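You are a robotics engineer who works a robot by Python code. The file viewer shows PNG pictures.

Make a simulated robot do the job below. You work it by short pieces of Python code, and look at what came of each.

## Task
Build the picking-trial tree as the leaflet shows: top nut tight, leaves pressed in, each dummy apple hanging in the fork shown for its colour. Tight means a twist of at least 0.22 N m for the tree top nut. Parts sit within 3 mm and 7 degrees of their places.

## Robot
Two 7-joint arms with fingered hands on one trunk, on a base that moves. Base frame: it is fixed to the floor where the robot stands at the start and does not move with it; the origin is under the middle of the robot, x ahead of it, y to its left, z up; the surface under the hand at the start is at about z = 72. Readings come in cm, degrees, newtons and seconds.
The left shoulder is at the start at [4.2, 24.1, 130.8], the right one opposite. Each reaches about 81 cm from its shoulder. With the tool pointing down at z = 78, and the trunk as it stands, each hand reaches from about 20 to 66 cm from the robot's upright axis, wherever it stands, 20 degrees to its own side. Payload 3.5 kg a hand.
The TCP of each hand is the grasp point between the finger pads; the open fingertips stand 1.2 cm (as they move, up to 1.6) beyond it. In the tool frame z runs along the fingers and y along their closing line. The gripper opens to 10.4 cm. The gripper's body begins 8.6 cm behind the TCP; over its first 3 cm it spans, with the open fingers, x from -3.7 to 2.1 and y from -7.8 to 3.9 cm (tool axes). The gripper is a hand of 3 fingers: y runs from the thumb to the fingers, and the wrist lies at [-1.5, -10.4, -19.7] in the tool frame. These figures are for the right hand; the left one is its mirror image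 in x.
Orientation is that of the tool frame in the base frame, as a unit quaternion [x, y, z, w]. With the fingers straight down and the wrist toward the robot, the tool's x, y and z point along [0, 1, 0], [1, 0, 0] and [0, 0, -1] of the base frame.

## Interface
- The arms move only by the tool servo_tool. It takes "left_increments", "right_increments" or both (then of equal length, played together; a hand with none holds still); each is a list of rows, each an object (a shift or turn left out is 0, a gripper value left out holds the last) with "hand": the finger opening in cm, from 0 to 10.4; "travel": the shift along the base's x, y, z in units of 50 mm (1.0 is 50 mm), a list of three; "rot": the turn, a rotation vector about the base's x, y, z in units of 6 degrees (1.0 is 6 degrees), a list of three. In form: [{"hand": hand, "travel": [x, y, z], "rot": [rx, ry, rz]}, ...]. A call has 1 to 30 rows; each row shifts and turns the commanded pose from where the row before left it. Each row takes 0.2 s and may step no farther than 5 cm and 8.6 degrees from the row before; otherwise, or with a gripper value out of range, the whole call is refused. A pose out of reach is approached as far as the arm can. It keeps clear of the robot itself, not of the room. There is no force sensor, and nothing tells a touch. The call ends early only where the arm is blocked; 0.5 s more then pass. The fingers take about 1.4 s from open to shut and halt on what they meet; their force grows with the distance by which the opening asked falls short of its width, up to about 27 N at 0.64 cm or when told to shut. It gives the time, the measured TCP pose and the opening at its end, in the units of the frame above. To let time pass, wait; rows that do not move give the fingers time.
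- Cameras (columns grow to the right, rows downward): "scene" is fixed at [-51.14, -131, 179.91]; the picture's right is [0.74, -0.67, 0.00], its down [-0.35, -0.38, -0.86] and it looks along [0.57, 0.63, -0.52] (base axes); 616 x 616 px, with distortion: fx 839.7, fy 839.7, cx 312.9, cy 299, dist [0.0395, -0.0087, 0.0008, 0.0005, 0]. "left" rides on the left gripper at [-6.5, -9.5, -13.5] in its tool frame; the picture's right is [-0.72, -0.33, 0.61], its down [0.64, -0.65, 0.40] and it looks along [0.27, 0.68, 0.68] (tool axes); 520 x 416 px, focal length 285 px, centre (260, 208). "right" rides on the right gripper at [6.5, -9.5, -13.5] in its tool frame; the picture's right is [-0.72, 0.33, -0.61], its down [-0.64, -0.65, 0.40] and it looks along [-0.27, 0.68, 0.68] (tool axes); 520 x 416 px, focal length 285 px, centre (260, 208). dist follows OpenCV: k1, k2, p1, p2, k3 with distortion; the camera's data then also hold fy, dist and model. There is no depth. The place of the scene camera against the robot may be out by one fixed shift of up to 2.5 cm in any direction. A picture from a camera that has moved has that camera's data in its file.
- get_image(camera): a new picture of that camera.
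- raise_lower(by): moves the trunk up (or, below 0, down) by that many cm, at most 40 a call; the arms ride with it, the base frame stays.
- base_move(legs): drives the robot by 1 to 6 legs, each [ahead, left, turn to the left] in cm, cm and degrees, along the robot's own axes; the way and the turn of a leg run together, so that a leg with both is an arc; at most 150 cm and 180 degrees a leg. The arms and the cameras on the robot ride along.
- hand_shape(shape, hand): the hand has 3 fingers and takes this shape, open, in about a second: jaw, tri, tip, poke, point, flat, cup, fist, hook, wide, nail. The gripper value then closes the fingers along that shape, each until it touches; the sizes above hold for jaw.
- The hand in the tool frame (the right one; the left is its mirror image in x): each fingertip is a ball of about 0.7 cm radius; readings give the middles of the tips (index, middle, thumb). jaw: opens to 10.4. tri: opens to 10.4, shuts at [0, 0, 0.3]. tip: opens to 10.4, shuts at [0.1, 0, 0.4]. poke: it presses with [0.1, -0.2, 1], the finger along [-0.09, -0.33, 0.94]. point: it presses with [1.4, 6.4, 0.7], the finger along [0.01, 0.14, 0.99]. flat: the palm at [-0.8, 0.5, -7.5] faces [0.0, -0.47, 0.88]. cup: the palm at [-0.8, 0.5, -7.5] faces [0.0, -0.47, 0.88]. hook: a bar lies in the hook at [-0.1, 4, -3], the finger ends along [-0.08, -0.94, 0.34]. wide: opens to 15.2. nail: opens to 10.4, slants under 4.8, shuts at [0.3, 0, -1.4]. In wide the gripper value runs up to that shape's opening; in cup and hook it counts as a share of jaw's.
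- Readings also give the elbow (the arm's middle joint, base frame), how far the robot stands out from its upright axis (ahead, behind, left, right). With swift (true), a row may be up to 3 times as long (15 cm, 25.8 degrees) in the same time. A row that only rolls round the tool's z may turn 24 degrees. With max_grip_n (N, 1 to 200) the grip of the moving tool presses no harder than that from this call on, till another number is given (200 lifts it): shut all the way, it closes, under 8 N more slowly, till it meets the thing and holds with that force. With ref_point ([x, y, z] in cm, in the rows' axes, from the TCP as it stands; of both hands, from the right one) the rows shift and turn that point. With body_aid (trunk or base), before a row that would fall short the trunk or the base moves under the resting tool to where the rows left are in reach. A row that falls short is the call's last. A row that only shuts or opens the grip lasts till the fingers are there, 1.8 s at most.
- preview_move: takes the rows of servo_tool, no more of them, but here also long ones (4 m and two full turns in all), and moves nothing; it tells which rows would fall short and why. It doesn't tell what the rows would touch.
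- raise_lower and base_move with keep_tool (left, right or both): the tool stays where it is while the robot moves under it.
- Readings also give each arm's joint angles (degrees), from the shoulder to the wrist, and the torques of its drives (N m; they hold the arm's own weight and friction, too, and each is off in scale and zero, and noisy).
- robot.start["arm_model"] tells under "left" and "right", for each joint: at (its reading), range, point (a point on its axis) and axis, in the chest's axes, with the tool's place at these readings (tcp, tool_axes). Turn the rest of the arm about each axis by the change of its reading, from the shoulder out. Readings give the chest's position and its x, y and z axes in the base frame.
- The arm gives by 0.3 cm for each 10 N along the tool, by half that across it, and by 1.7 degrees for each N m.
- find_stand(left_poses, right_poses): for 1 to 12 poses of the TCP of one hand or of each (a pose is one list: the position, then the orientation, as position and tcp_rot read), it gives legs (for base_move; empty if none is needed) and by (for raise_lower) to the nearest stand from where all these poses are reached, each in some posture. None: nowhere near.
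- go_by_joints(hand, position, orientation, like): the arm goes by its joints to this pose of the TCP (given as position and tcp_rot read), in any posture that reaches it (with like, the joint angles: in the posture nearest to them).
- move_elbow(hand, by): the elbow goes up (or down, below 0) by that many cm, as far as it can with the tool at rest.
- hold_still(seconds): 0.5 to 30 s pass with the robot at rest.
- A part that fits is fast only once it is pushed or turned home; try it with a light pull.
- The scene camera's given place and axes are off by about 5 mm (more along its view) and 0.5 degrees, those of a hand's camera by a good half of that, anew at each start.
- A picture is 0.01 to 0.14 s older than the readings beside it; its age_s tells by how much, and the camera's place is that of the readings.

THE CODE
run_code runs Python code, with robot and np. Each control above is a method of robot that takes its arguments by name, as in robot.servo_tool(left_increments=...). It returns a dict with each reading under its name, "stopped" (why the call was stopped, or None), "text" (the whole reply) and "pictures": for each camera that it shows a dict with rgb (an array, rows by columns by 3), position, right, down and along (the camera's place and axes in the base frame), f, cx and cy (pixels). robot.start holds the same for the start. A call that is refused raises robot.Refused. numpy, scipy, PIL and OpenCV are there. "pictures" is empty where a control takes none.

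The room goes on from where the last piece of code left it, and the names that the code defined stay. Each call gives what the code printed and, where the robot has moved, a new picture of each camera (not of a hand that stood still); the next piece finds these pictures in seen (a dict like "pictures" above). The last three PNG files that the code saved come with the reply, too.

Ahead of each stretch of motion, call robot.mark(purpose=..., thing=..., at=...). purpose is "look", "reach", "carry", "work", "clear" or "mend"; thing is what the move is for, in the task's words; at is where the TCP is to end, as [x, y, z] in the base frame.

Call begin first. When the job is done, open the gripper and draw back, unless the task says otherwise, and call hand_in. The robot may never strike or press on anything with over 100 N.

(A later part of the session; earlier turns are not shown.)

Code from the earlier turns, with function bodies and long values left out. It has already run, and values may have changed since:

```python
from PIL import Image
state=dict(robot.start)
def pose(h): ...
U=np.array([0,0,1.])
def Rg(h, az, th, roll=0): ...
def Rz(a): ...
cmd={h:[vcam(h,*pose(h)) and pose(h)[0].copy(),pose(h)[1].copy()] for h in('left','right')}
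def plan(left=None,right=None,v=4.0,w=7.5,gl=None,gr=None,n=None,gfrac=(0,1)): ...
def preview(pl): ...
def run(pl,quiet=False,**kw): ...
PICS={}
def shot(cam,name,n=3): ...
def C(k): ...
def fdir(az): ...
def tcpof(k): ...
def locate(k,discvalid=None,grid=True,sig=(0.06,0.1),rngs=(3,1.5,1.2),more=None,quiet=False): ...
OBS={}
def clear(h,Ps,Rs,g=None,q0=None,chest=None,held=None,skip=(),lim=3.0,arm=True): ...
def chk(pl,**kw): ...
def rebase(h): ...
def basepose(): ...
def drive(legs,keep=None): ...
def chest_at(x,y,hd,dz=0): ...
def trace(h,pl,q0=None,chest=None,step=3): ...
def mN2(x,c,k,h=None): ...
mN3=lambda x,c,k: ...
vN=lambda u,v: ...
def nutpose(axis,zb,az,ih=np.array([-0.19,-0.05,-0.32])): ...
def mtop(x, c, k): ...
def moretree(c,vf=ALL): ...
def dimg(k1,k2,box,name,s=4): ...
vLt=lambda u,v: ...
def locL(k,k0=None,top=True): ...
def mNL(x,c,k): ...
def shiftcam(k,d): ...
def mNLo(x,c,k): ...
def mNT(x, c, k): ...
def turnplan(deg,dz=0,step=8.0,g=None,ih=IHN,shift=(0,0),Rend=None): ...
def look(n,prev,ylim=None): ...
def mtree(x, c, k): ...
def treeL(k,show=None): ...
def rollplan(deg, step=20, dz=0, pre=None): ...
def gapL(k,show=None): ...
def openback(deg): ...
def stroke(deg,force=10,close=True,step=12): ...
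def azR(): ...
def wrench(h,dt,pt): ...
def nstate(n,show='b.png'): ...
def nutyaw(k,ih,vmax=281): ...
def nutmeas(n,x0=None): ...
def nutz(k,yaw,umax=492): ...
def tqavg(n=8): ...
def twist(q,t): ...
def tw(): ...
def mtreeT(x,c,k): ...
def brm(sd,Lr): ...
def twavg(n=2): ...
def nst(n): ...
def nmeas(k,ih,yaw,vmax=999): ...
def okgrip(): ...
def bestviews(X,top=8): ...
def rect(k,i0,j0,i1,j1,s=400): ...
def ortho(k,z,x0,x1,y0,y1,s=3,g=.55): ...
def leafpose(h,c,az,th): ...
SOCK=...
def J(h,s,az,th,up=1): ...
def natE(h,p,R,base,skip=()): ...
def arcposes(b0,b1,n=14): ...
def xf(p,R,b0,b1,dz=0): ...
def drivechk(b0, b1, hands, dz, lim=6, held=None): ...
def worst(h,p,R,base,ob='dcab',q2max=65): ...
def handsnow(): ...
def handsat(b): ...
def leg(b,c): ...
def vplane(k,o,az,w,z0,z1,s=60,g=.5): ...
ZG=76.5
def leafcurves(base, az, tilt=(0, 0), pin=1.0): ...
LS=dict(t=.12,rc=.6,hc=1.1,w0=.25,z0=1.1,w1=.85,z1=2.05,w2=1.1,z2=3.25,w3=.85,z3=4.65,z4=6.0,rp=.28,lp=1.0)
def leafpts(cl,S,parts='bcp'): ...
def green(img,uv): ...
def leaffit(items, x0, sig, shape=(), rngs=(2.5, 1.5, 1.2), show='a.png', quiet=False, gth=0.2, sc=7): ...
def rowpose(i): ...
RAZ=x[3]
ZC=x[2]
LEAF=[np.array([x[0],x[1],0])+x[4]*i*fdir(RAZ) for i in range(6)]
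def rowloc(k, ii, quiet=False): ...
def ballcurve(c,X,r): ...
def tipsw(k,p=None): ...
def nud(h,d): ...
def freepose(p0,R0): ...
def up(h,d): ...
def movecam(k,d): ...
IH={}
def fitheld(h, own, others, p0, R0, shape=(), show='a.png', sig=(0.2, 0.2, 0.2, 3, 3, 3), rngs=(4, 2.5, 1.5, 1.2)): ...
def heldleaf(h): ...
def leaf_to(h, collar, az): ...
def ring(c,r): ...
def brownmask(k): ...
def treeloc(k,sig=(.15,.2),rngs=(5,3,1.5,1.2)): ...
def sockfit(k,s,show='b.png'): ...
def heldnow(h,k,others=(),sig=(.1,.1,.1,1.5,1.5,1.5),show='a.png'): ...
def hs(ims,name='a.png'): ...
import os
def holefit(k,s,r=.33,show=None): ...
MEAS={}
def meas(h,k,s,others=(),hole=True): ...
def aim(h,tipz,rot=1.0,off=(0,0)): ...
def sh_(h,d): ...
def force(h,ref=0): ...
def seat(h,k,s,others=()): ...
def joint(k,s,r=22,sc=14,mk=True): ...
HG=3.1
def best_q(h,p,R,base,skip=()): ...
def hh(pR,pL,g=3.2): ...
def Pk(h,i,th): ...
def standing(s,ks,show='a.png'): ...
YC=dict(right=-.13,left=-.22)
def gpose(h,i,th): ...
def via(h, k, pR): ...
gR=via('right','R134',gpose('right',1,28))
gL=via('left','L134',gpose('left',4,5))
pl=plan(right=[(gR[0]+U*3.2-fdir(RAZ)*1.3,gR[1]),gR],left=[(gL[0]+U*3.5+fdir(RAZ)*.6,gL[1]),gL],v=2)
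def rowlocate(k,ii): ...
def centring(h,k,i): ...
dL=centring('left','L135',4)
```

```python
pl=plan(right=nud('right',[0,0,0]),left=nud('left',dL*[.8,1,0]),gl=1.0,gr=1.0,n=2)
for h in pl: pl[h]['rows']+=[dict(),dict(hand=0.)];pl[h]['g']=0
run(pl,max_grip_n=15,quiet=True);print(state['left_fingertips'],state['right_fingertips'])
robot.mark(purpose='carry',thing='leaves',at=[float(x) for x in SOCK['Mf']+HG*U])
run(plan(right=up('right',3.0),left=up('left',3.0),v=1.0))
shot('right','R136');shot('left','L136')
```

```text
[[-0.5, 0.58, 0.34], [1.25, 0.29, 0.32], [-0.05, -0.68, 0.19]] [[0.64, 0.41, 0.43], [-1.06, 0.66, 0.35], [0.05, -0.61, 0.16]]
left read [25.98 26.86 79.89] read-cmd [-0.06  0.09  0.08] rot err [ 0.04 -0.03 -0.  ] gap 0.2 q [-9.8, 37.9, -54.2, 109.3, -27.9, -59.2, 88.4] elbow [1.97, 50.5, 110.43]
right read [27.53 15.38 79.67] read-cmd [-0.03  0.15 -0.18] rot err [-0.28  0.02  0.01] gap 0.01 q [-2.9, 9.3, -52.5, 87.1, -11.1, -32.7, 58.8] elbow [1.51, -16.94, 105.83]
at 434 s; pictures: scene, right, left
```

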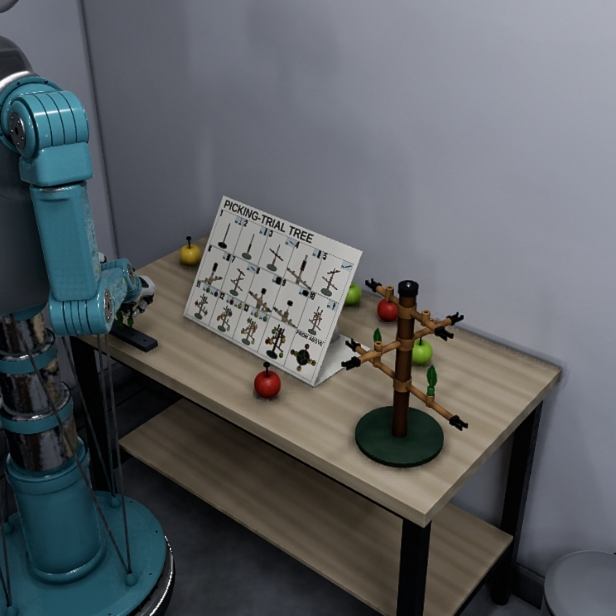

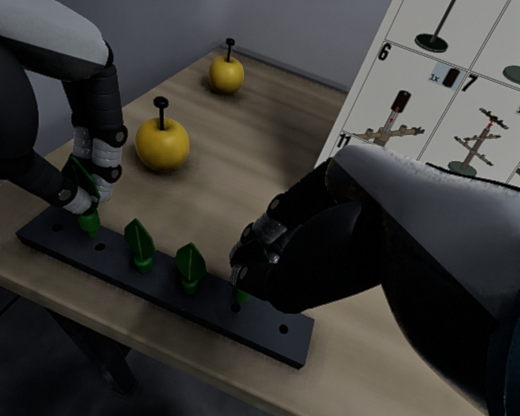

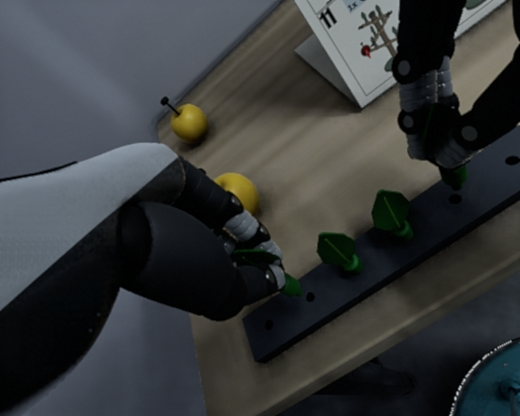

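```python
for k in('leaf1','leaf4'): OBS.pop(k)
rowlocate('R136',(2,3));rowlocate('L136',(3,2))
p,R,IH['left'],x=fitheld('left','L136',['R136'],LEAF[4]+(ZC+3)*U,Rz(RAZ),(),'m.png')
p,R,IH['right'],x=fitheld('right','R136',['L136'],LEAF[1]+(ZC+3)*U,Rz(RAZ),(),'n.png')
```

```text
leaf [0.232, 0.017, -0.025] sd [0.011, 0.011, 0.024] {} [('R136', 60, 0.16), ('R136', 63, 0.15)]
leaf [0.075, 0.048, -0.059] sd [0.011, 0.003, 0.019] {} [('L136', 59, 0.13), ('L136', 60, 0.23)]
leaf [0.081, -0.027, 0.156, -0.374, 3.803, 6.823] sd [0.011, 0.012, 0.019, 0.15, 0.138, 0.81] {} [('L136', 48, 0.18), ('R136', 55, 0.24)]
left collar [25.36 26.99 76.59] pin tip [25.29 26.98 75.54] axis [0.07 0.01 1.  ] tilt 3.8 yaw 105.3 in hand [ 0.4  -0.41  3.18]
leaf [-0.084, 0.07, 0.025, -2.211, 2.756, 2.888] sd [0.012, 0.006, 0.018, 0.109, 0.149, 0.667] {} [('R136', 26, 0.15), ('L136', 40, 0.28)]
right collar [27.04 15.1  76.46] pin tip [26.99 15.06 75.41] axis [0.05 0.04 1.  ] tilt 3.5 yaw 101.5 in hand [-1.67 -0.4   2.89]
at 434 s; pictures: m.png, n.png
```

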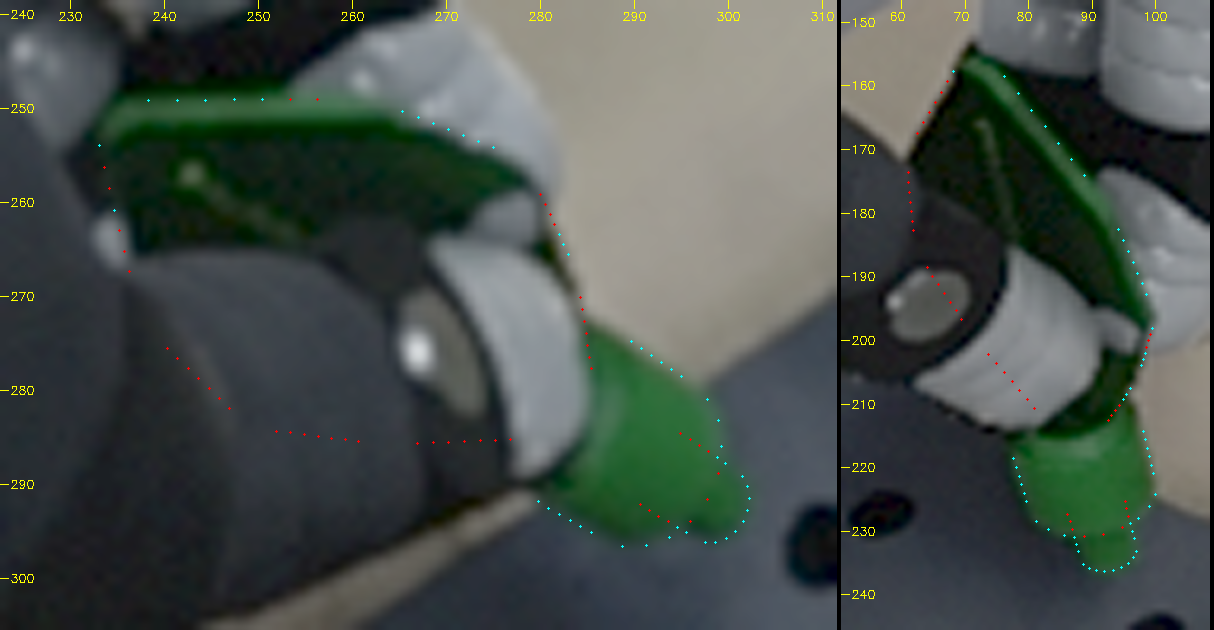

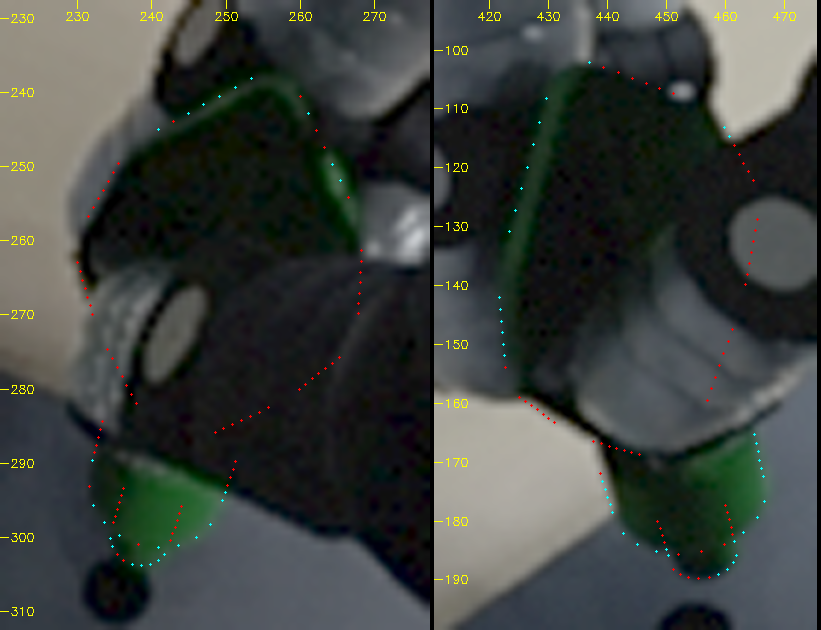

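```python
def leaf_to(h,collar,az):
    p,R=IH[h];best=None;s=1 if h=='right' else -1
    for a in(az,az+180):
        Rh=Rz(a)@R.T;sc=(Rh[:,2]+s*Rh[:,0])@fdir(az)
        if best is None or sc>best[0]: best=(sc,Rh)
    Rh=best[1];return np.array(collar)-Rh@p,Rh
H={h:heldleaf(h) for h in IH};b0=basepose()
hR=leaf_to('right',SOCK['Mf']+2.1*U,173.57);hL=leaf_to('left',SOCK['Mn']+2.1*U,173.57);print(hR[0],hL[0])
B=(6.5,-49,2)
tR=xf(np.array([37,-65,108.]),Rz(-25)@hR[1],B,b0);tL=xf(np.array([36,-39,104.]),Rz(15)@hL[1],B,b0);print(tR[0],tL[0])
pl=plan(right=[(cmd['right'][0]+[0,-2.5,6],cmd['right'][1]),tR],left=[(cmd['left'][0]+[1,.5,6],Rz(-10)@cmd['left'][1]),tL],v=4)
print(len(pl['right']['rows']),min(hh((pl['right']['P'][i],pl['right']['R'][i]),(pl['left']['P'][i],pl['left']['R'][i]),0) for i in range(len(pl['right']['P']))))
qs={h:clear(h,pl[h]['P'],pl[h]['R'],held=H[h],lim=4) for h in pl};preview(pl)
for h in pl: trace(h,pl)
drivechk(b0,B,{'right':(*tR,qs['right'],0),'left':(*tL,qs['left'],0)},5,held=H)
sv={h:cmd[h] for h in cmd};cmd['right']=list(xf(*tR,b0,B));cmd['left']=list(xf(*tL,b0,B))
pl2=plan(right=[(np.array([48,-60,109.]),Rz(-10)@hR[1]),(hR[0]+[.8,-2,3],hR[1]),hR],left=[(hL[0]+[-1,2,1.5],hL[1]),hL],v=3)
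for h in pl2: clear(h,pl2[h]['P'],pl2[h]['R'],held=H[h],q0=qs[h],chest=chest_at(*B,5),lim=4);trace(h,pl2,qs[h],chest_at(*B,5))
cmd.update(sv)
```

```text
[ 52.38 -49.71 101.88] [ 39.77 -48.7  101.76]
[ 29.62  -8.51 108.  ] [ 30.85  17.48 104.  ]
16 2.9
left clearances {('table', 'held'): (3.6, 0), ('holder', 'held'): (2.3, 0), ('leaf3', 'hand'): (1.4, 0), ('leaf3', 'held'): (1.6, 0)} end q [ 51.  50. -70. 123.  84. -57. -27.] max ik err 0.0 elbow [ 23.01  54.45 122.71]
right clearances {('table', 'held'): (3.5, 0), ('holder', 'held'): (2.2, 0), ('leaf2', 'hand'): (1.5, 0), ('leaf2', 'held'): (1.7, 0)} end q [ 33.  69. -48. 124. 102. -52. -10.] max ik err 0.0 elbow [  9.58 -42.03 126.06]
every row is in reach
left fingertips at the last pose, as now bent (base frame): [[30.1, 17.0, 103.8], [31.9, 17.1, 103.7], [30.8, 18.3, 103.8]]
right fingertips at the last pose, as now bent (base frame): [[29.2, -7.7, 108.0], [30.5, -8.5, 107.1], [29.0, -8.9, 107.8]]
   [26. 27. 81.] [ -9.  40. -54. 112. -26. -60.  86.] 0.0 [  3.  51. 111.]
   [28. 27. 89.] [ -2.  54. -56. 129.  -9. -57.  70.] 0.0 [  7.  57. 116.]
   [29. 26. 95.] [ 13.  65. -60. 136.  15. -47.  49.] 0.0 [ 11.  60. 122.]
   [ 30.  24. 100.] [ 33.  67. -66. 136.  47. -44.  17.] 0.0 [ 15.  60. 124.]
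   [ 31.  21. 103.] [ 46.  59. -69. 130.  74. -51. -12.] 0.0 [ 19.  58. 124.]
   [ 31.  17. 104.] [ 51.  50. -70. 123.  84. -57. -27.] 0.0 [ 23.  54. 123.]
   [28. 15. 81.] [ -3.  11. -53.  90. -10. -34.  59.] 0.0 [  2. -17. 106.]
   [28. 12. 87.] [ -2.  20. -53. 109.  -2. -45.  55.] 0.0 [  2. -22. 107.]
   [28.  7. 94.] [  8.  35. -55. 123.  20. -49.  47.] 0.0 [  6. -30. 110.]
   [ 28.   2. 100.] [ 20.  51. -55. 130.  48. -46.  35.] 0.0 [ 10. -36. 117.]
   [ 29.  -4. 105.] [ 30.  64. -52. 129.  82. -45.   9.] 0.0 [ 10. -41. 123.]
   [ 30.  -9. 108.] [ 33.  69. -48. 124. 102. -52. -10.] 0.0 [ 10. -42. 126.]
drive {('base', 'dcab'): (5.6, 0), ('base', 'carton'): (32.9, 13), ('axis', 'table'): (22.8, 0)}
left clearances {('trunk', 'hand'): (2.9, 11), ('t2s1', 'held'): (0.8, 11), ('t2', 'held'): (2.0, 11), ('trunk', 'held'): (3.3, 11), ('pole', 'hand'): (3.8, 11), ('t3', 'hand'): (3.6, 11), ('t2s1', 'hand'): (4.0, 11), ('t3s1', 'hand'): (4.0, 11)} end q [ 57.  26. -74. 101.  88. -64. -40.] max ik err 0.0 elbow [ 32.49 -13.28 119.99]
   [ 36. -40. 104.] [ 52.  48. -70. 122.  84. -59. -27.] 0.0 [ 26.  -4. 122.]
   [ 38. -44. 104.] [ 55.  39. -72. 115.  86. -62. -32.] 0.0 [ 29.  -7. 121.]
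   [ 39. -47. 103.] [ 57.  30. -73. 106.  89. -65. -39.] 0.0 [ 32. -11. 121.]
   [ 40. -49. 102.] [ 57.  26. -74. 101.  88. -64. -40.] 0.0 [ 32. -13. 120.]
right clearances {('t3', 'held'): (3.1, 4), ('trunk', 'hand'): (3.1, 11), ('t2s0', 'held'): (0.8, 11), ('trunk', 'held'): (3.3, 11), ('t2', 'held'): (2.0, 11), ('t2s0', 'hand'): (3.8, 11), ('t3', 'hand'): (3.9, 11)} end q [ 60.  13. -59.  53. 100. -79. -44.] max ik err 0.0 elbow [ 37.28 -76.28 121.02]
   [ 40. -64. 109.] [ 38.  63. -48. 117. 104. -59. -12.] 0.0 [ 23. -98. 124.]
   [ 48. -60. 109.] [ 53.  41. -52.  91. 104. -76. -23.] 0.0 [ 31. -90. 122.]
   [ 53. -53. 106.] [ 61.  21. -57.  63. 102. -82. -37.] 0.0 [ 37. -81. 122.]
   [ 52. -50. 102.] [ 60.  13. -59.  53. 100. -79. -44.] 0.0 [ 37. -76. 121.]
at 434 s; pictures: scene
```

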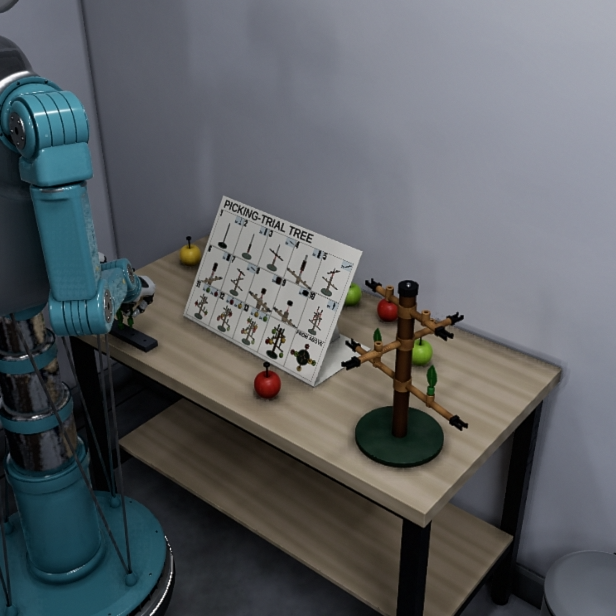

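```python
tL=xf(np.array([38,-37.5,103.5]),Rz(15)@hL[1],B,b0)
pl=plan(right=[(cmd['right'][0]+[0,-2.5,6],cmd['right'][1]),tR],left=[(cmd['left'][0]+[4,0,7],Rz(-10)@cmd['left'][1]),tL],v=4)
qs={h:clear(h,pl[h]['P'],pl[h]['R'],held=H[h],lim=4) for h in pl}
print(min(hh((pl['right']['P'][i],pl['right']['R'][i]),(pl['left']['P'][i],pl['left']['R'][i]),0) for i in range(len(pl['right']['P']))))
run(pl)
drivechk(basepose(),B,handsnow(),5,held=H)
shot('right','R137');shot('left','L137')
```

```text
left clearances {('table', 'held'): (3.6, 0), ('holder', 'held'): (2.3, 0), ('leaf3', 'hand'): (1.4, 0), ('leaf3', 'held'): (1.6, 0)} end q [ 52.  51. -69. 119.  88. -58. -33.] max ik err 0.0 elbow [ 22.98  54.67 123.01]
right clearances {('table', 'held'): (3.5, 0), ('holder', 'held'): (2.2, 0), ('leaf2', 'hand'): (1.5, 0), ('leaf2', 'held'): (1.7, 0)} end q [ 32.  69. -47. 124. 102. -52. -10.] max ik err 0.0 elbow [  9.57 -42.03 126.04]
2.9
left read [ 32.95  18.87 103.56] read-cmd [-0.02  0.06  0.06] rot err [-0.17 -0.05  0.03] gap 0.11 q [50.9, 51.0, -68.1, 118.6, 88.5, -58.3, -33.7] elbow [22.64, 54.7, 122.83]
right read [ 29.6   -8.51 108.05] read-cmd [-0.02 -0.    0.05] rot err [ 0.02 -0.24  0.31] gap 0.01 q [33.8, 69.6, -49.0, 124.2, 102.7, -51.1, -10.0] elbow [9.71, -42.32, 126.24]
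drive {('base', 'dcab'): (5.6, 0), ('base', 'carton'): (32.9, 13), ('axis', 'table'): (22.8, 0)}
at 438 s; pictures: scene, right, left
```

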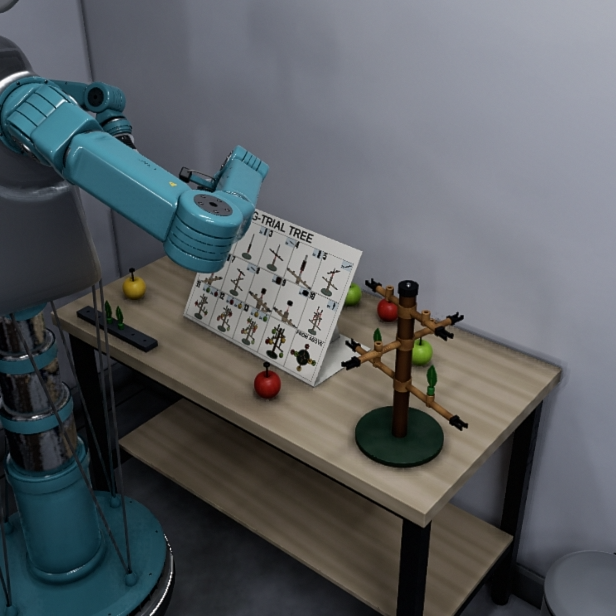

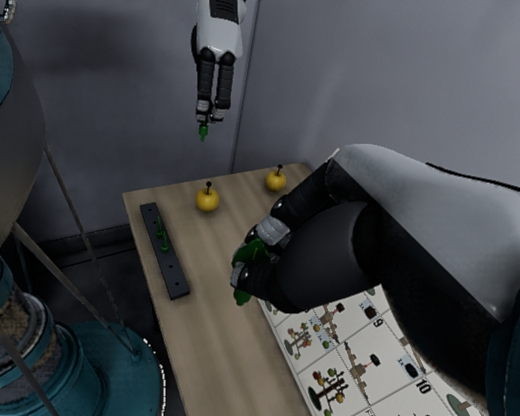

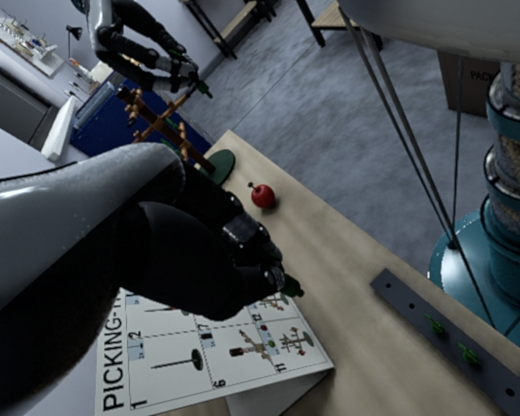

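```python
drive([leg(basepose(),B)]);rebase('left');rebase('right')
shot('right','R138');shot('left','L138')
for k in('R138','L138'): treeloc(k);print(tcpof(k)[0]-cmd[PICS[k]['cam']][0])
ims=[]
for h,k in(('right','R138'),('left','L138')):
    p,R,ih,x=heldnow(h,k,show='t.png',sig=(.1,.1,.1,3,3,3));ims.append(np.array(Image.open('t.png')));os.remove('t.png')
hs(ims,'m.png')
```

```text
base [ 0.6  10.04 -2.9 ] -> [  6.97 -49.02   2.  ] stopped None chest [7.93, -48.78, 136.02] t 441.1
left read [ 37.99 -37.4  103.7 ] read-cmd [-0.48  0.12  0.2 ] rot err [-0.2  -0.02 -0.17] gap 0.02 q [50.8, 51.1, -68.1, 118.7, 88.4, -58.2, -33.6] elbow [24.89, -2.72, 122.9]
right read [ 36.91 -64.9  108.06] read-cmd [-0.56  0.12  0.06] rot err [-0.   -0.13  0.04] gap 0.01 q [33.8, 69.5, -49.1, 124.2, 102.7, -51.1, -9.9] elbow [19.8, -100.29, 126.49]
locate R138 [-0.21 -0.04 -0.03 -0.04 -0.09 -0.14] [146, 24, 34, 18, 24] med 0.08
[-0.21  0.09 -0.05]
locate L138 [ 0.18 -0.13 -0.15  0.05 -0.28  0.29] [21, 15, 0, 7] med 0.11
[-0.19  0.13 -0.09]
leaf [0.075, -0.005, -0.01, -1.146, 1.558, 2.713] sd [0.04, 0.065, 0.069, 1.2, 0.855, 2.143] {} [('R138', 22, 0.1)]
right collar [ 36.59 -65.07 104.64] pin tip [ 36.56 -65.08 103.59] axis [0.03 0.02 1.  ] tilt 1.8 yaw 151.1 in hand [-1.7  -0.46  2.88]
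leaf [-0.056, 0.084, 0.017, 3.483, 1.734, -1.266] sd [0.03, 0.052, 0.064, 0.407, 0.228, 2.318] {} [('L138', 41, 0.15)]
left collar [ 37.76 -36.82 100.41] pin tip [ 37.72 -36.76  99.36] axis [ 0.04 -0.06  1.  ] tilt 3.8 yaw 7.3 in hand [ 0.26 -0.68  3.15]
at 441 s; pictures: scene, right, left, m.png
```

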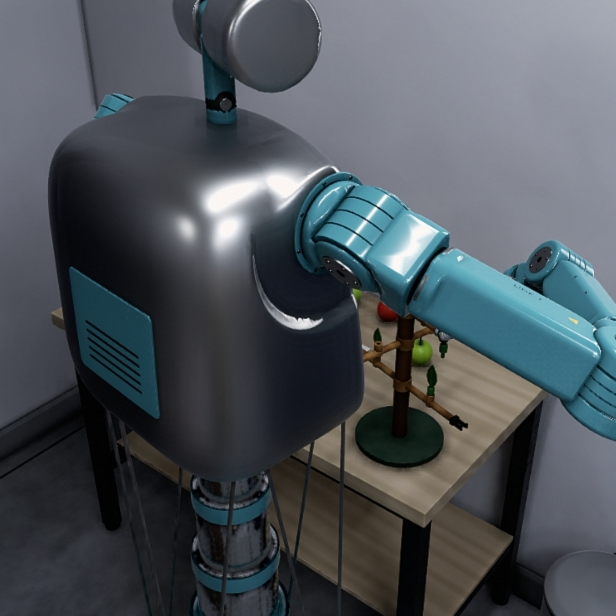

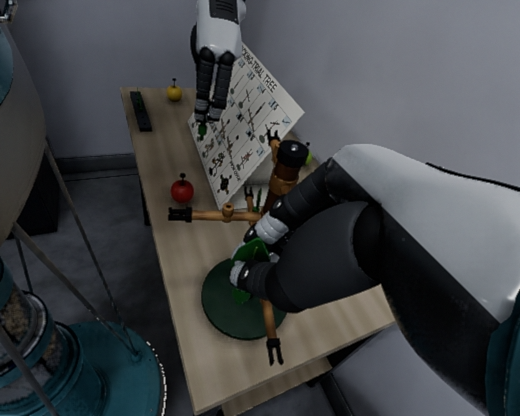

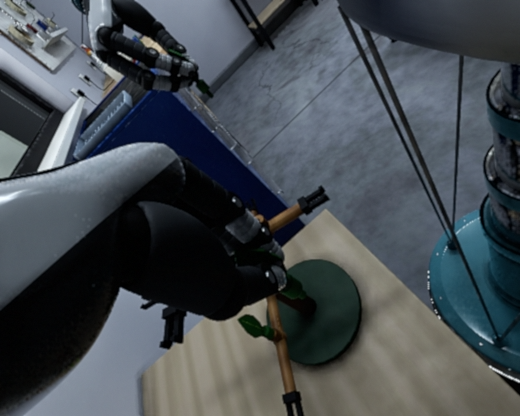

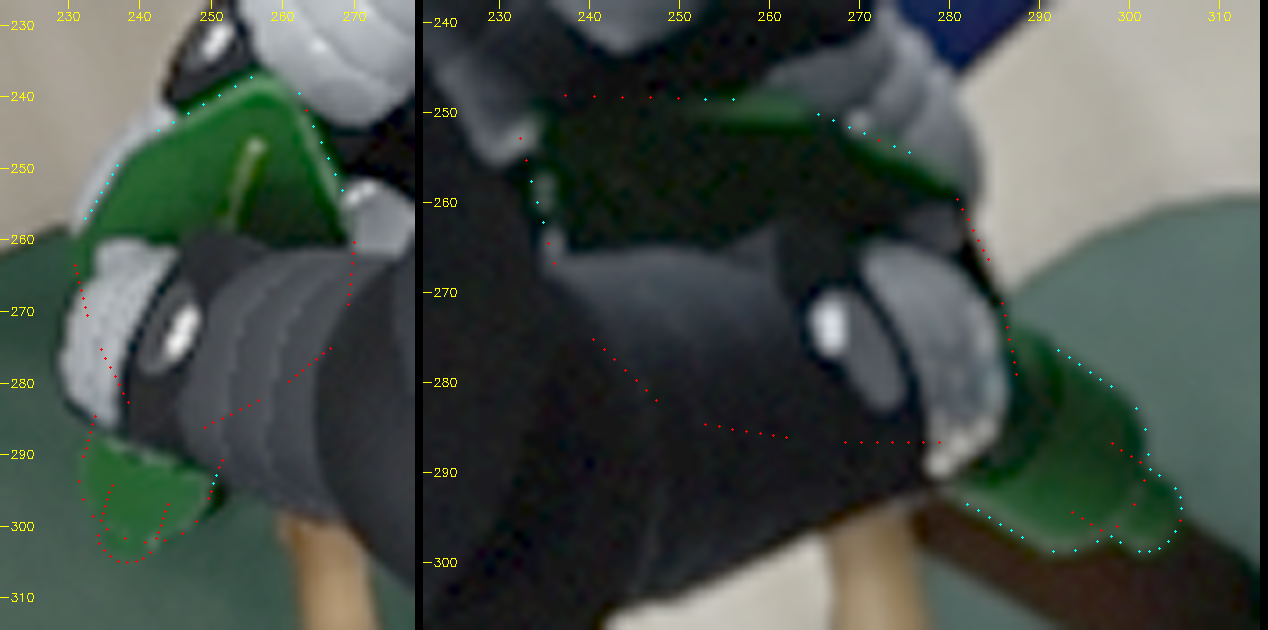

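```python
for h,k in(('right','R138'),('left','L138')):
    p,R,IH[h],x=heldnow(h,k,show=None,sig=(.1,.1,.1,3,3,1.5))
H={h:heldleaf(h) for h in IH}
hR=via('right','R138',leaf_to('right',SOCK['Mf']+2.0*U,173.57));hL=via('left','L138',leaf_to('left',SOCK['Mn']+2.0*U,173.57))
pl=plan(right=[(np.array([48,-60,109.]),Rz(-10)@hR[1]),(hR[0]+[.8,-2,3],hR[1]),hR],left=[(hL[0]+[-.7,2,1.3],hL[1]),hL],v=3)
for h in pl: clear(h,pl[h]['P'],pl[h]['R'],held=H[h],lim=4)
print(min(hh((pl['right']['P'][i],pl['right']['R'][i]),(pl['left']['P'][i],pl['left']['R'][i]),0) for i in range(len(pl['right']['P']))))
r=robot.preview_move(**{h+'_increments':d['rows'] for h,d in pl.items()});print(r['text'])
if 'every row is in reach' in r['text']:
    run(pl);shot('right','R139');shot('left','L139')
```

```text
leaf [0.083, -0.0, -0.0, -0.826, 1.42, 0.84] sd [0.027, 0.052, 0.069, 0.636, 0.328, 1.341] {} [('R138', 23, 0.08)]
right collar [ 36.6  -65.04 104.65] pin tip [ 36.58 -65.06 103.6 ] axis [0.02 0.01 1.  ] tilt 1.5 yaw 149.2 in hand [-1.69 -0.43  2.87]
leaf [-0.057, 0.091, 0.021, 3.417, 1.713, -0.176] sd [0.03, 0.051, 0.062, 0.387, 0.225, 1.406] {} [('L138', 40, 0.15)]
left collar [ 37.76 -36.82 100.41] pin tip [ 37.72 -36.76  99.36] axis [ 0.04 -0.06  1.  ] tilt 3.8 yaw 8.4 in hand [ 0.25 -0.68  3.15]
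left clearances {('trunk', 'hand'): (2.8, 11), ('t2s1', 'held'): (0.8, 11), ('t2', 'held'): (2.0, 11), ('pole', 'hand'): (3.6, 11), ('trunk', 'held'): (3.1, 11), ('t3', 'hand'): (3.4, 11), ('t2s1', 'hand'): (3.9, 11), ('t3', 'held'): (4.0, 11), ('t3s1', 'hand'): (3.8, 11)} end q [ 55.  27. -73. 100.  89. -62. -44.] max ik err 0.0 elbow [ 31.57 -12.75 119.44]
right clearances {('t3', 'held'): (3.1, 4), ('t2s0', 'held'): (0.8, 11), ('trunk', 'hand'): (3.2, 11), ('trunk', 'held'): (3.5, 11), ('t2', 'held'): (1.9, 11), ('t2s0', 'hand'): (3.8, 11)} end q [ 60.  14. -59.  53. 102. -78. -45.] max ik err 0.0 elbow [ 36.83 -76.6  121.09]
9.3
every row is in reach
left fingertips at the last pose, as now bent (base frame): [[39.2, -49.2, 101.4], [40.8, -49.4, 101.2], [40.1, -48.2, 101.3]]
right fingertips at the last pose, as now bent (base frame): [[51.9, -49.2, 101.8], [53.3, -49.3, 101.0], [52.3, -50.4, 101.6]]
left read [ 40.04 -48.83 101.65] read-cmd [ 0.05  0.09 -0.09] rot err [-0.1  -0.07 -0.07] gap 0.05 q [53.8, 27.2, -71.9, 100.3, 89.0, -62.4, -45.1] elbow [30.91, -12.62, 119.31]
right read [ 52.5  -49.88 101.72] read-cmd [-0.01 -0.04 -0.12] rot err [-0.12  0.05 -0.06] gap 0.01 q [58.9, 12.9, -57.7, 52.4, 99.7, -78.4, -44.5] elbow [36.71, -76.51, 120.78]
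at 444 s; pictures: scene, right, left
```

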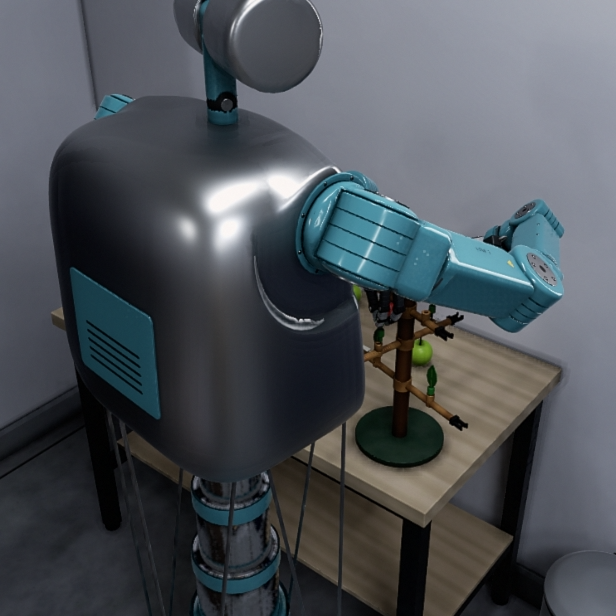

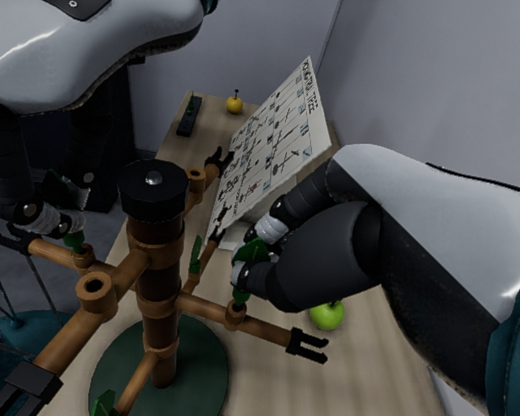

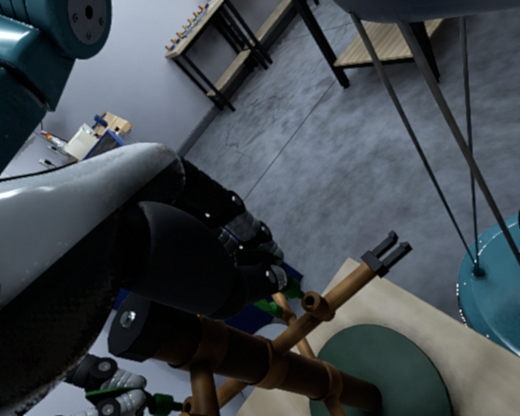

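```python
shot('scene','S139',5)
for k in('R139','L139'): treeloc(k);print(tcpof(k)[0]-PICS[k]['tcp'][0])
hs([joint('R139','Mf',r=26,sc=9),joint('L139','Mf',r=26,sc=9),joint('L139','Mn',r=26,sc=9),joint('R139','Mn',r=26,sc=9)],'m.png')
ims=meas('right','R139','Mf',['L139'])+meas('left','L139','Mn',['R139'])
hs(ims[:3],'n.png');hs(ims[3:],'a.png')
```

```text
locate R139 [-0.14  0.02  0.03 -0.14 -0.05 -0.05] [187, 36, 64, 68, 27] med 0.18
[-0.18  0.13 -0.04]
locate L139 [ 0.04 -0.38  0.11 -0.07 -0.05  0.23] [16, 51, 11, 36] med 0.25
[-0.27 -0.17 -0.17]
fit [0.027, -0.045] sd [0.007, 0.013] {'R139': (25, 0.26)}
rim [ 0.03 -0.04  0.  ] hole [0.01 0.   0.  ]
leaf [0.005, 0.009, -0.03, 0.199, 0.037, 1.435] sd [0.005, 0.007, 0.01, 0.141, 0.112, 0.605] {} [('R139', 44, 0.23), ('L139', 30, 0.13)]
right collar [ 52.37 -49.91  98.29] pin tip [ 52.37 -49.91  97.24] axis [ 0. -0.  1.] tilt 0.2 yaw 174.9 in hand [-1.71 -0.41  2.9 ]
>> right tip-socket [-0.01  0.05  0.81] collar-socket [-0.01  0.05  1.86]
fit [-0.034, 0.03] sd [0.007, 0.01] {'L139': (30, 0.32)}
rim [-0.03  0.03  0.  ] hole [-0.02 -0.1   0.  ]
leaf [0.047, -0.051, -0.028, -1.69, -0.934, 2.124] sd [0.007, 0.008, 0.011, 0.14, 0.124, 0.634] {} [('L139', 42, 0.31), ('R139', 35, 0.18)]
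left collar [ 40.   -48.89  98.23] pin tip [ 40.02 -48.92  97.18] axis [-0.02  0.03  1.  ] tilt 1.9 yaw -4.2 in hand [ 0.38 -0.57  3.18]
>> left tip-socket [ 0.11 -0.34  0.75] collar-socket [ 0.09 -0.31  1.8 ]
at 444 s; pictures: m.png
```

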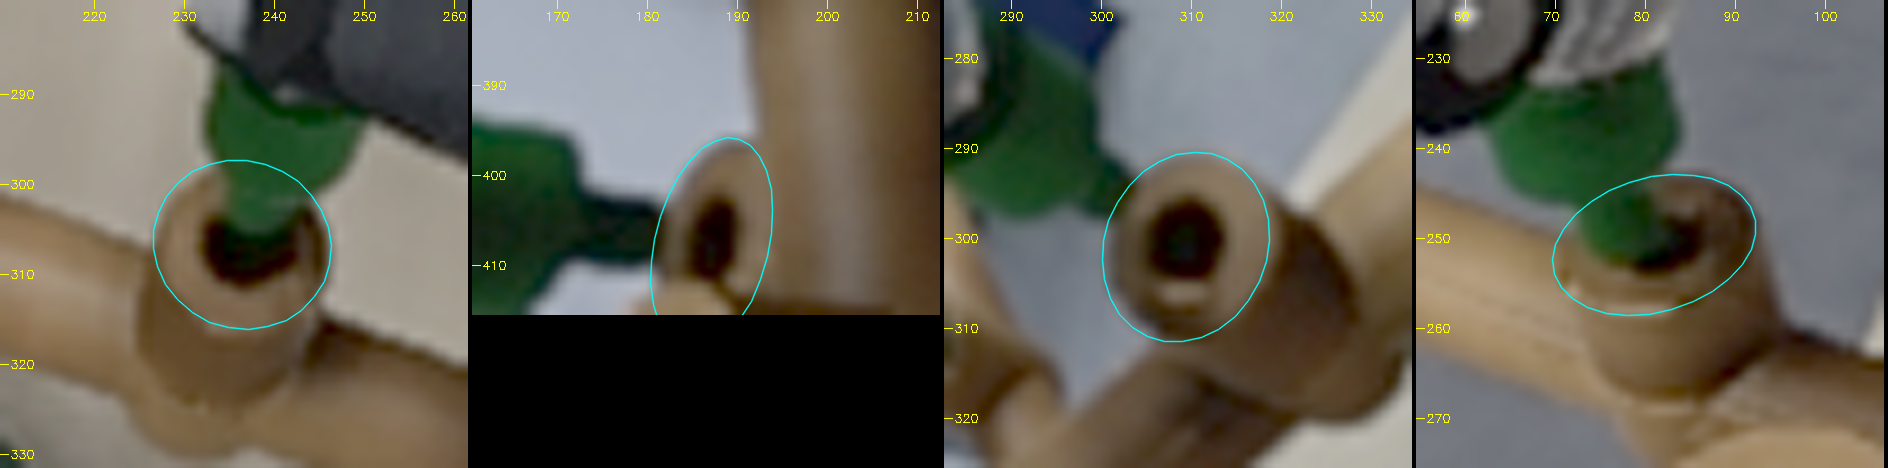

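```python
def meas(h,k,s,others=(),hole=True,sig=(.1,.1,.1,1.5,1.5,1.5)):
    rd=lambda:np.array(Image.open('t.bmp'))
    sk=sockfit(k,s,'t.bmp');ims=[rd()]
    if hole:
        hk=holefit(k,s,show='t.bmp');ims.append(rd());print('rim',sk-SOCK[s],'hole',hk-SOCK[s]);sk=(sk+hk)/2
    p,R,ih,x=heldnow(h,k,others,sig=sig,show='t.bmp');ims.append(rd())
    IH[h]=ih;MEAS[h]=(p,R,sk,s);print('>>',h,'tip-socket',p-R[:,2]*LS['lp']-sk,'collar-socket',p-sk);return ims
def seat(h,k,s,others=()):
    p,R,ih,x=heldnow(h,k,others,show='t.bmp');im=np.array(Image.open('t.bmp'));print('>>',h,'collar-socket',p-SOCK[s],'hand z over socket',tcpof(k)[0][2]-SOCK[s][2]);return im
hs(ims[2:3],'n.png');hs(ims[5:],'a.png')
```

```text
at 444 s; pictures: n.png, a.png
```

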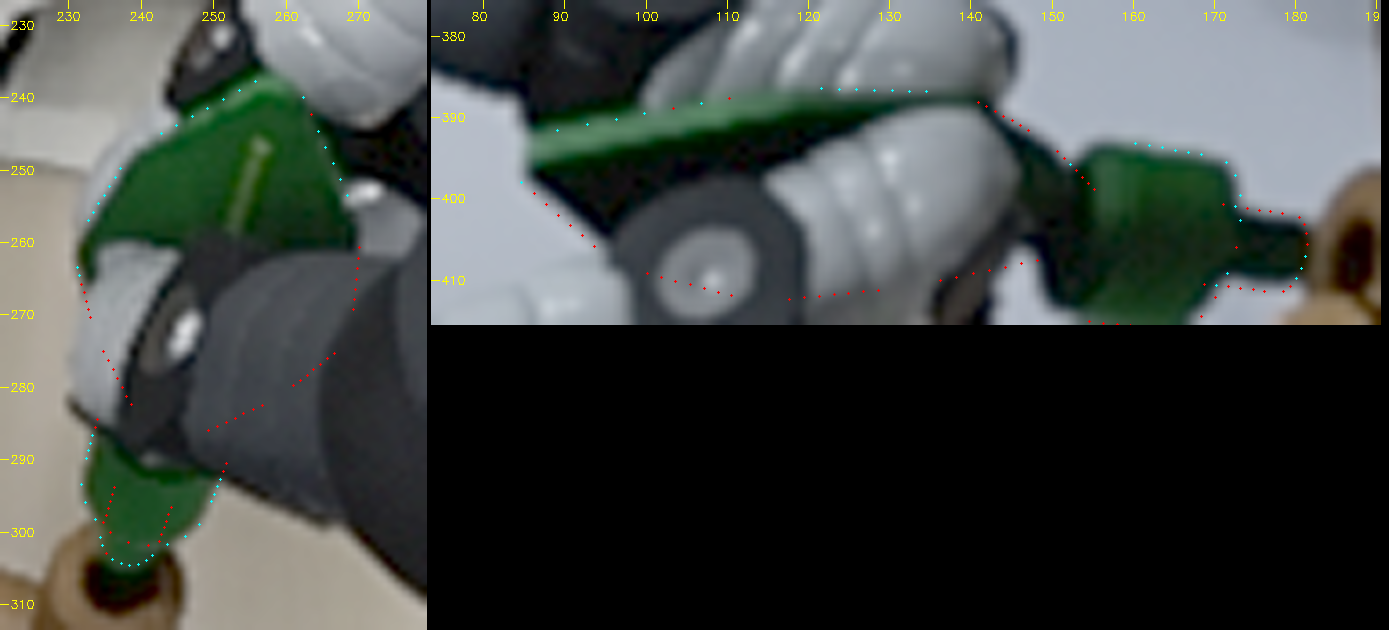

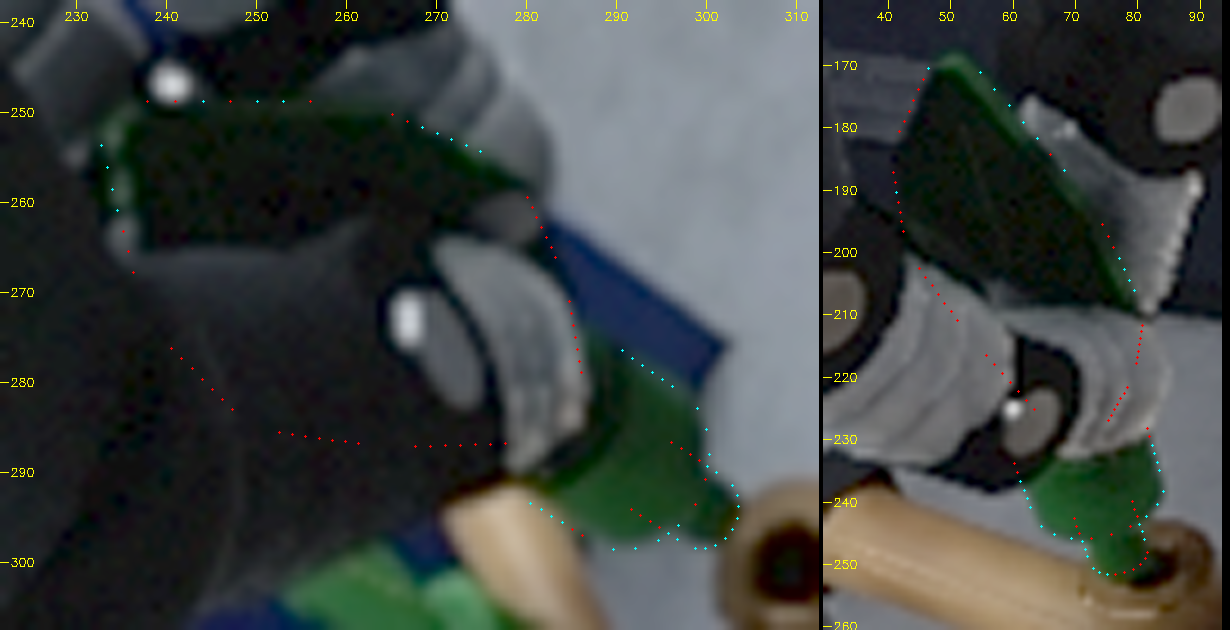

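```python
pl=plan(right=[aim('right',.28)],left=[aim('left',.3,off=(0,-.04))],n=4)
for h in pl: print(h,pl[h]['P'][-1]-pl[h]['P'][0])
run(pl)
TQ={h:[np.array(state[h+'_joint torques'])] for h in('left','right')}
shot('right','R140');shot('left','L140')
for k in('R140','L140'): treeloc(k);print(tcpof(k)[0]-PICS[k]['tcp'][0])
ims=meas('right','R140','Mf',['L140'],hole=False)+meas('left','L140','Mn',['R140'],hole=False)
hs([joint('R140','Mf',r=22,sc=10),joint('L140','Mf',r=22,sc=10),joint('L140','Mn',r=22,sc=10),joint('R140','Mn',r=22,sc=10)],'m.png')
```

```text
left [-0.04  0.17 -0.45]
right [-0.   -0.04 -0.53]
left read [ 39.93 -48.7  101.14] read-cmd [-0.02  0.06 -0.14] rot err [-0.23  0.16  0.06] gap 0.05 q [54.6, 25.8, -72.4, 97.8, 90.5, -64.9, -46.9] elbow [31.87, -13.63, 119.4]
right read [ 52.4  -49.94 101.36] read-cmd [-0.11 -0.06  0.05] rot err [-0.1   0.09 -0.17] gap 0.01 q [57.9, 13.6, -57.6, 53.7, 99.2, -77.0, -43.6] elbow [36.36, -76.97, 120.42]
locate R140 [-0.16  0.07  0.06 -0.16 -0.07 -0.07] [186, 35, 64, 66, 30] med 0.18
[-0.14  0.17 -0.21]
locate L140 [ 0.14 -0.17  0.09  0.   -0.03  0.28] [18, 45, 13, 35] med 0.31
[-0.18 -0.11 -0.02]
fit [0.014, -0.089] sd [0.007, 0.011] {'R140': (23, 0.13)}
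leaf [-0.001, 0.004, -0.002, -0.041, 0.114, 0.996] sd [0.004, 0.007, 0.01, 0.144, 0.114, 0.603] {} [('R140', 43, 0.24), ('L140', 32, 0.22)]
right collar [ 52.31 -49.94  97.76] pin tip [ 52.31 -49.93  96.71] axis [ 0. -0.  1.] tilt 0.2 yaw 174.6 in hand [-1.7  -0.41  2.91]
>> right tip-socket [-0.07  0.09  0.28] collar-socket [-0.06  0.09  1.33]
fit [-0.04, 0.02] sd [0.008, 0.012] {'L140': (26, 0.26)}
leaf [0.009, -0.032, -0.041, 0.148, -0.196, 1.053] sd [0.006, 0.008, 0.011, 0.153, 0.126, 0.7] {} [('L140', 35, 0.19), ('R140', 31, 0.27)]
left collar [ 39.94 -48.65  97.83] pin tip [ 39.94 -48.65  96.78] axis [0. 0. 1.] tilt 0.1 yaw -5.2 in hand [ 0.41 -0.56  3.22]
>> left tip-socket [ 0.04 -0.13  0.35] collar-socket [ 0.04 -0.13  1.4 ]
at 446 s; pictures: scene, right, left, m.png
```

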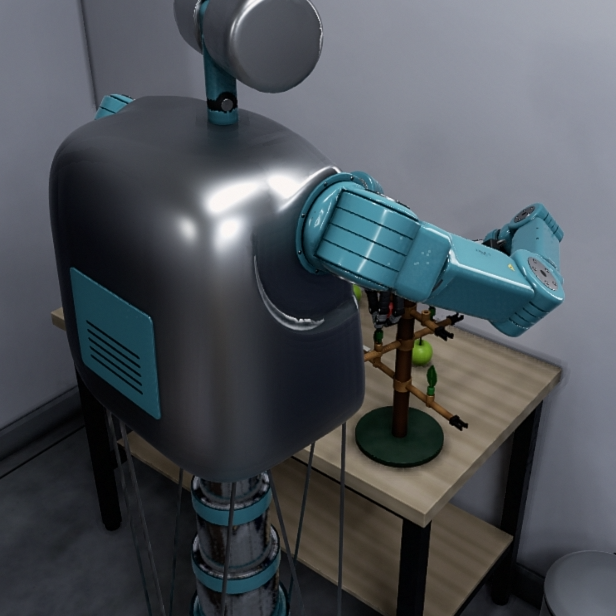

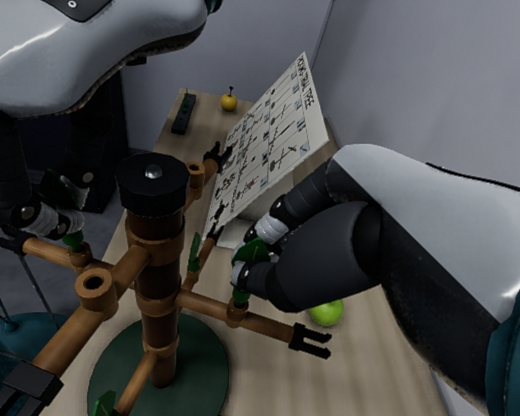

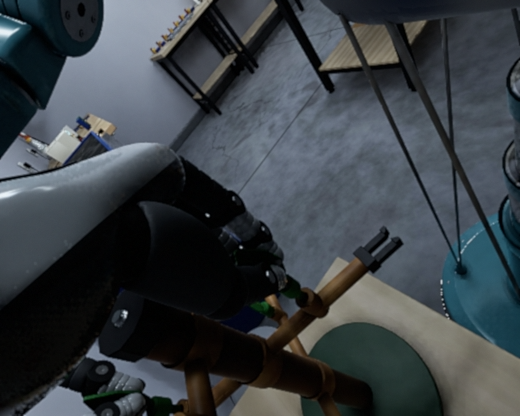

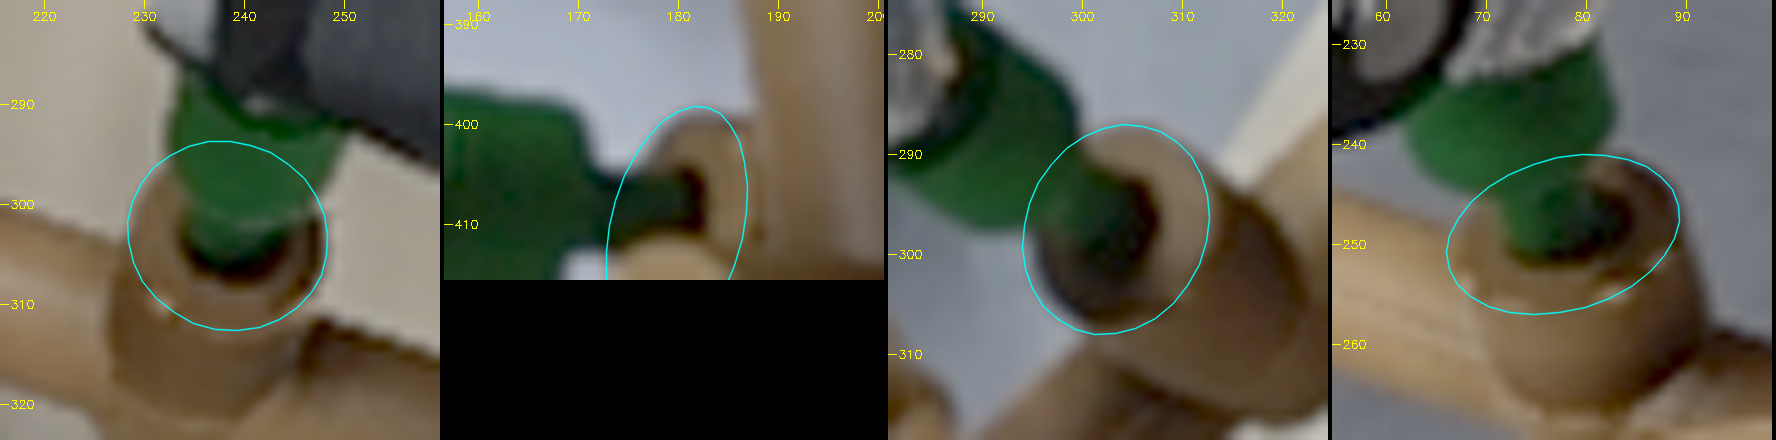

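```python
robot.mark(purpose='work',thing='leaves',at=[float(x) for x in cmd['right'][0]-1.35*U])
def force(h,ref=0):
    tq=np.array(state[h+'_joint torques']);TQ[h].append(tq);w=wrench(h,tq-TQ[h][ref],pose(h)[0]-U*3);print(h,'force on thing',w[:3].round(1));return w[:3]
pl=plan(right=[sh_('right',[.06,-.04,-.2]),sh_('right',[.06,-.04,-.8])],left=[sh_('left',[-.02,.09,-.25]),sh_('left',[-.02,.09,-.87])],n=5)
run(pl);fr=force('right');fl=force('left')
shot('right','R141');shot('left','L141')
for k in('R141','L141'): treeloc(k)
i1=seat('right','R141','Mf',['L141']);i2=seat('left','L141','Mn',['R141'])
hs([joint('R141','Mf',r=22,sc=10),joint('L141','Mf',r=22,sc=10),joint('L141','Mn',r=22,sc=10),joint('R141','Mn',r=22,sc=10)],'m.png')
```

```text
left read [ 39.88 -48.65 100.32] read-cmd [-0.05  0.02 -0.09] rot err [-0.25  0.04  0.06] gap 0.04 q [53.8, 25.8, -72.6, 97.1, 90.2, -64.3, -47.9] elbow [31.6, -13.45, 119.36]
right read [ 52.53 -49.92 100.43] read-cmd [-0.04  0.   -0.08] rot err [-0.09  0.2  -0.16] gap 0.02 q [57.7, 12.8, -57.5, 51.4, 99.2, -77.0, -45.3] elbow [36.35, -76.45, 120.43]
right force on thing [ 0.4  0.3 -2. ]
left force on thing [-0.1  0.7 -1.9]
locate R141 [-0.16 -0.04  0.09 -0.23  0.07 -0.14] [183, 40, 54, 63, 31] med 0.18
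locate L141 [ 0.03 -0.35 -0.02  0.03 -0.24  0.24] [17, 40, 16, 38] med 0.3
leaf [-0.005, -0.008, 0.038, 0.811, 0.35, 0.089] sd [0.004, 0.01, 0.013, 0.189, 0.126, 0.695] {} [('R141', 44, 0.19), ('L141', 20, 0.09)]
right collar [ 52.4  -49.97  97.1 ] pin tip [ 52.39 -49.95  96.05] axis [ 0.01 -0.02  1.  ] tilt 1.1 yaw 174.7 in hand [-1.66 -0.38  2.89]
>> right collar-socket [ 0.04 -0.03  0.67] hand z over socket 4.016825061864651
leaf [0.028, -0.026, -0.04, 0.956, -0.648, 1.508] sd [0.007, 0.009, 0.013, 0.199, 0.142, 0.579] {} [('L141', 31, 0.21), ('R141', 26, 0.21)]
left collar [ 39.88 -48.49  97.03] pin tip [ 39.89 -48.47  95.98] axis [-0.01 -0.02  1.  ] tilt 1.1 yaw -3.8 in hand [ 0.47 -0.6   3.25]
>> left collar-socket [-0.06  0.06  0.6 ] hand z over socket 3.9321541097851167
at 447 s; pictures: scene, right, left, m.png
```

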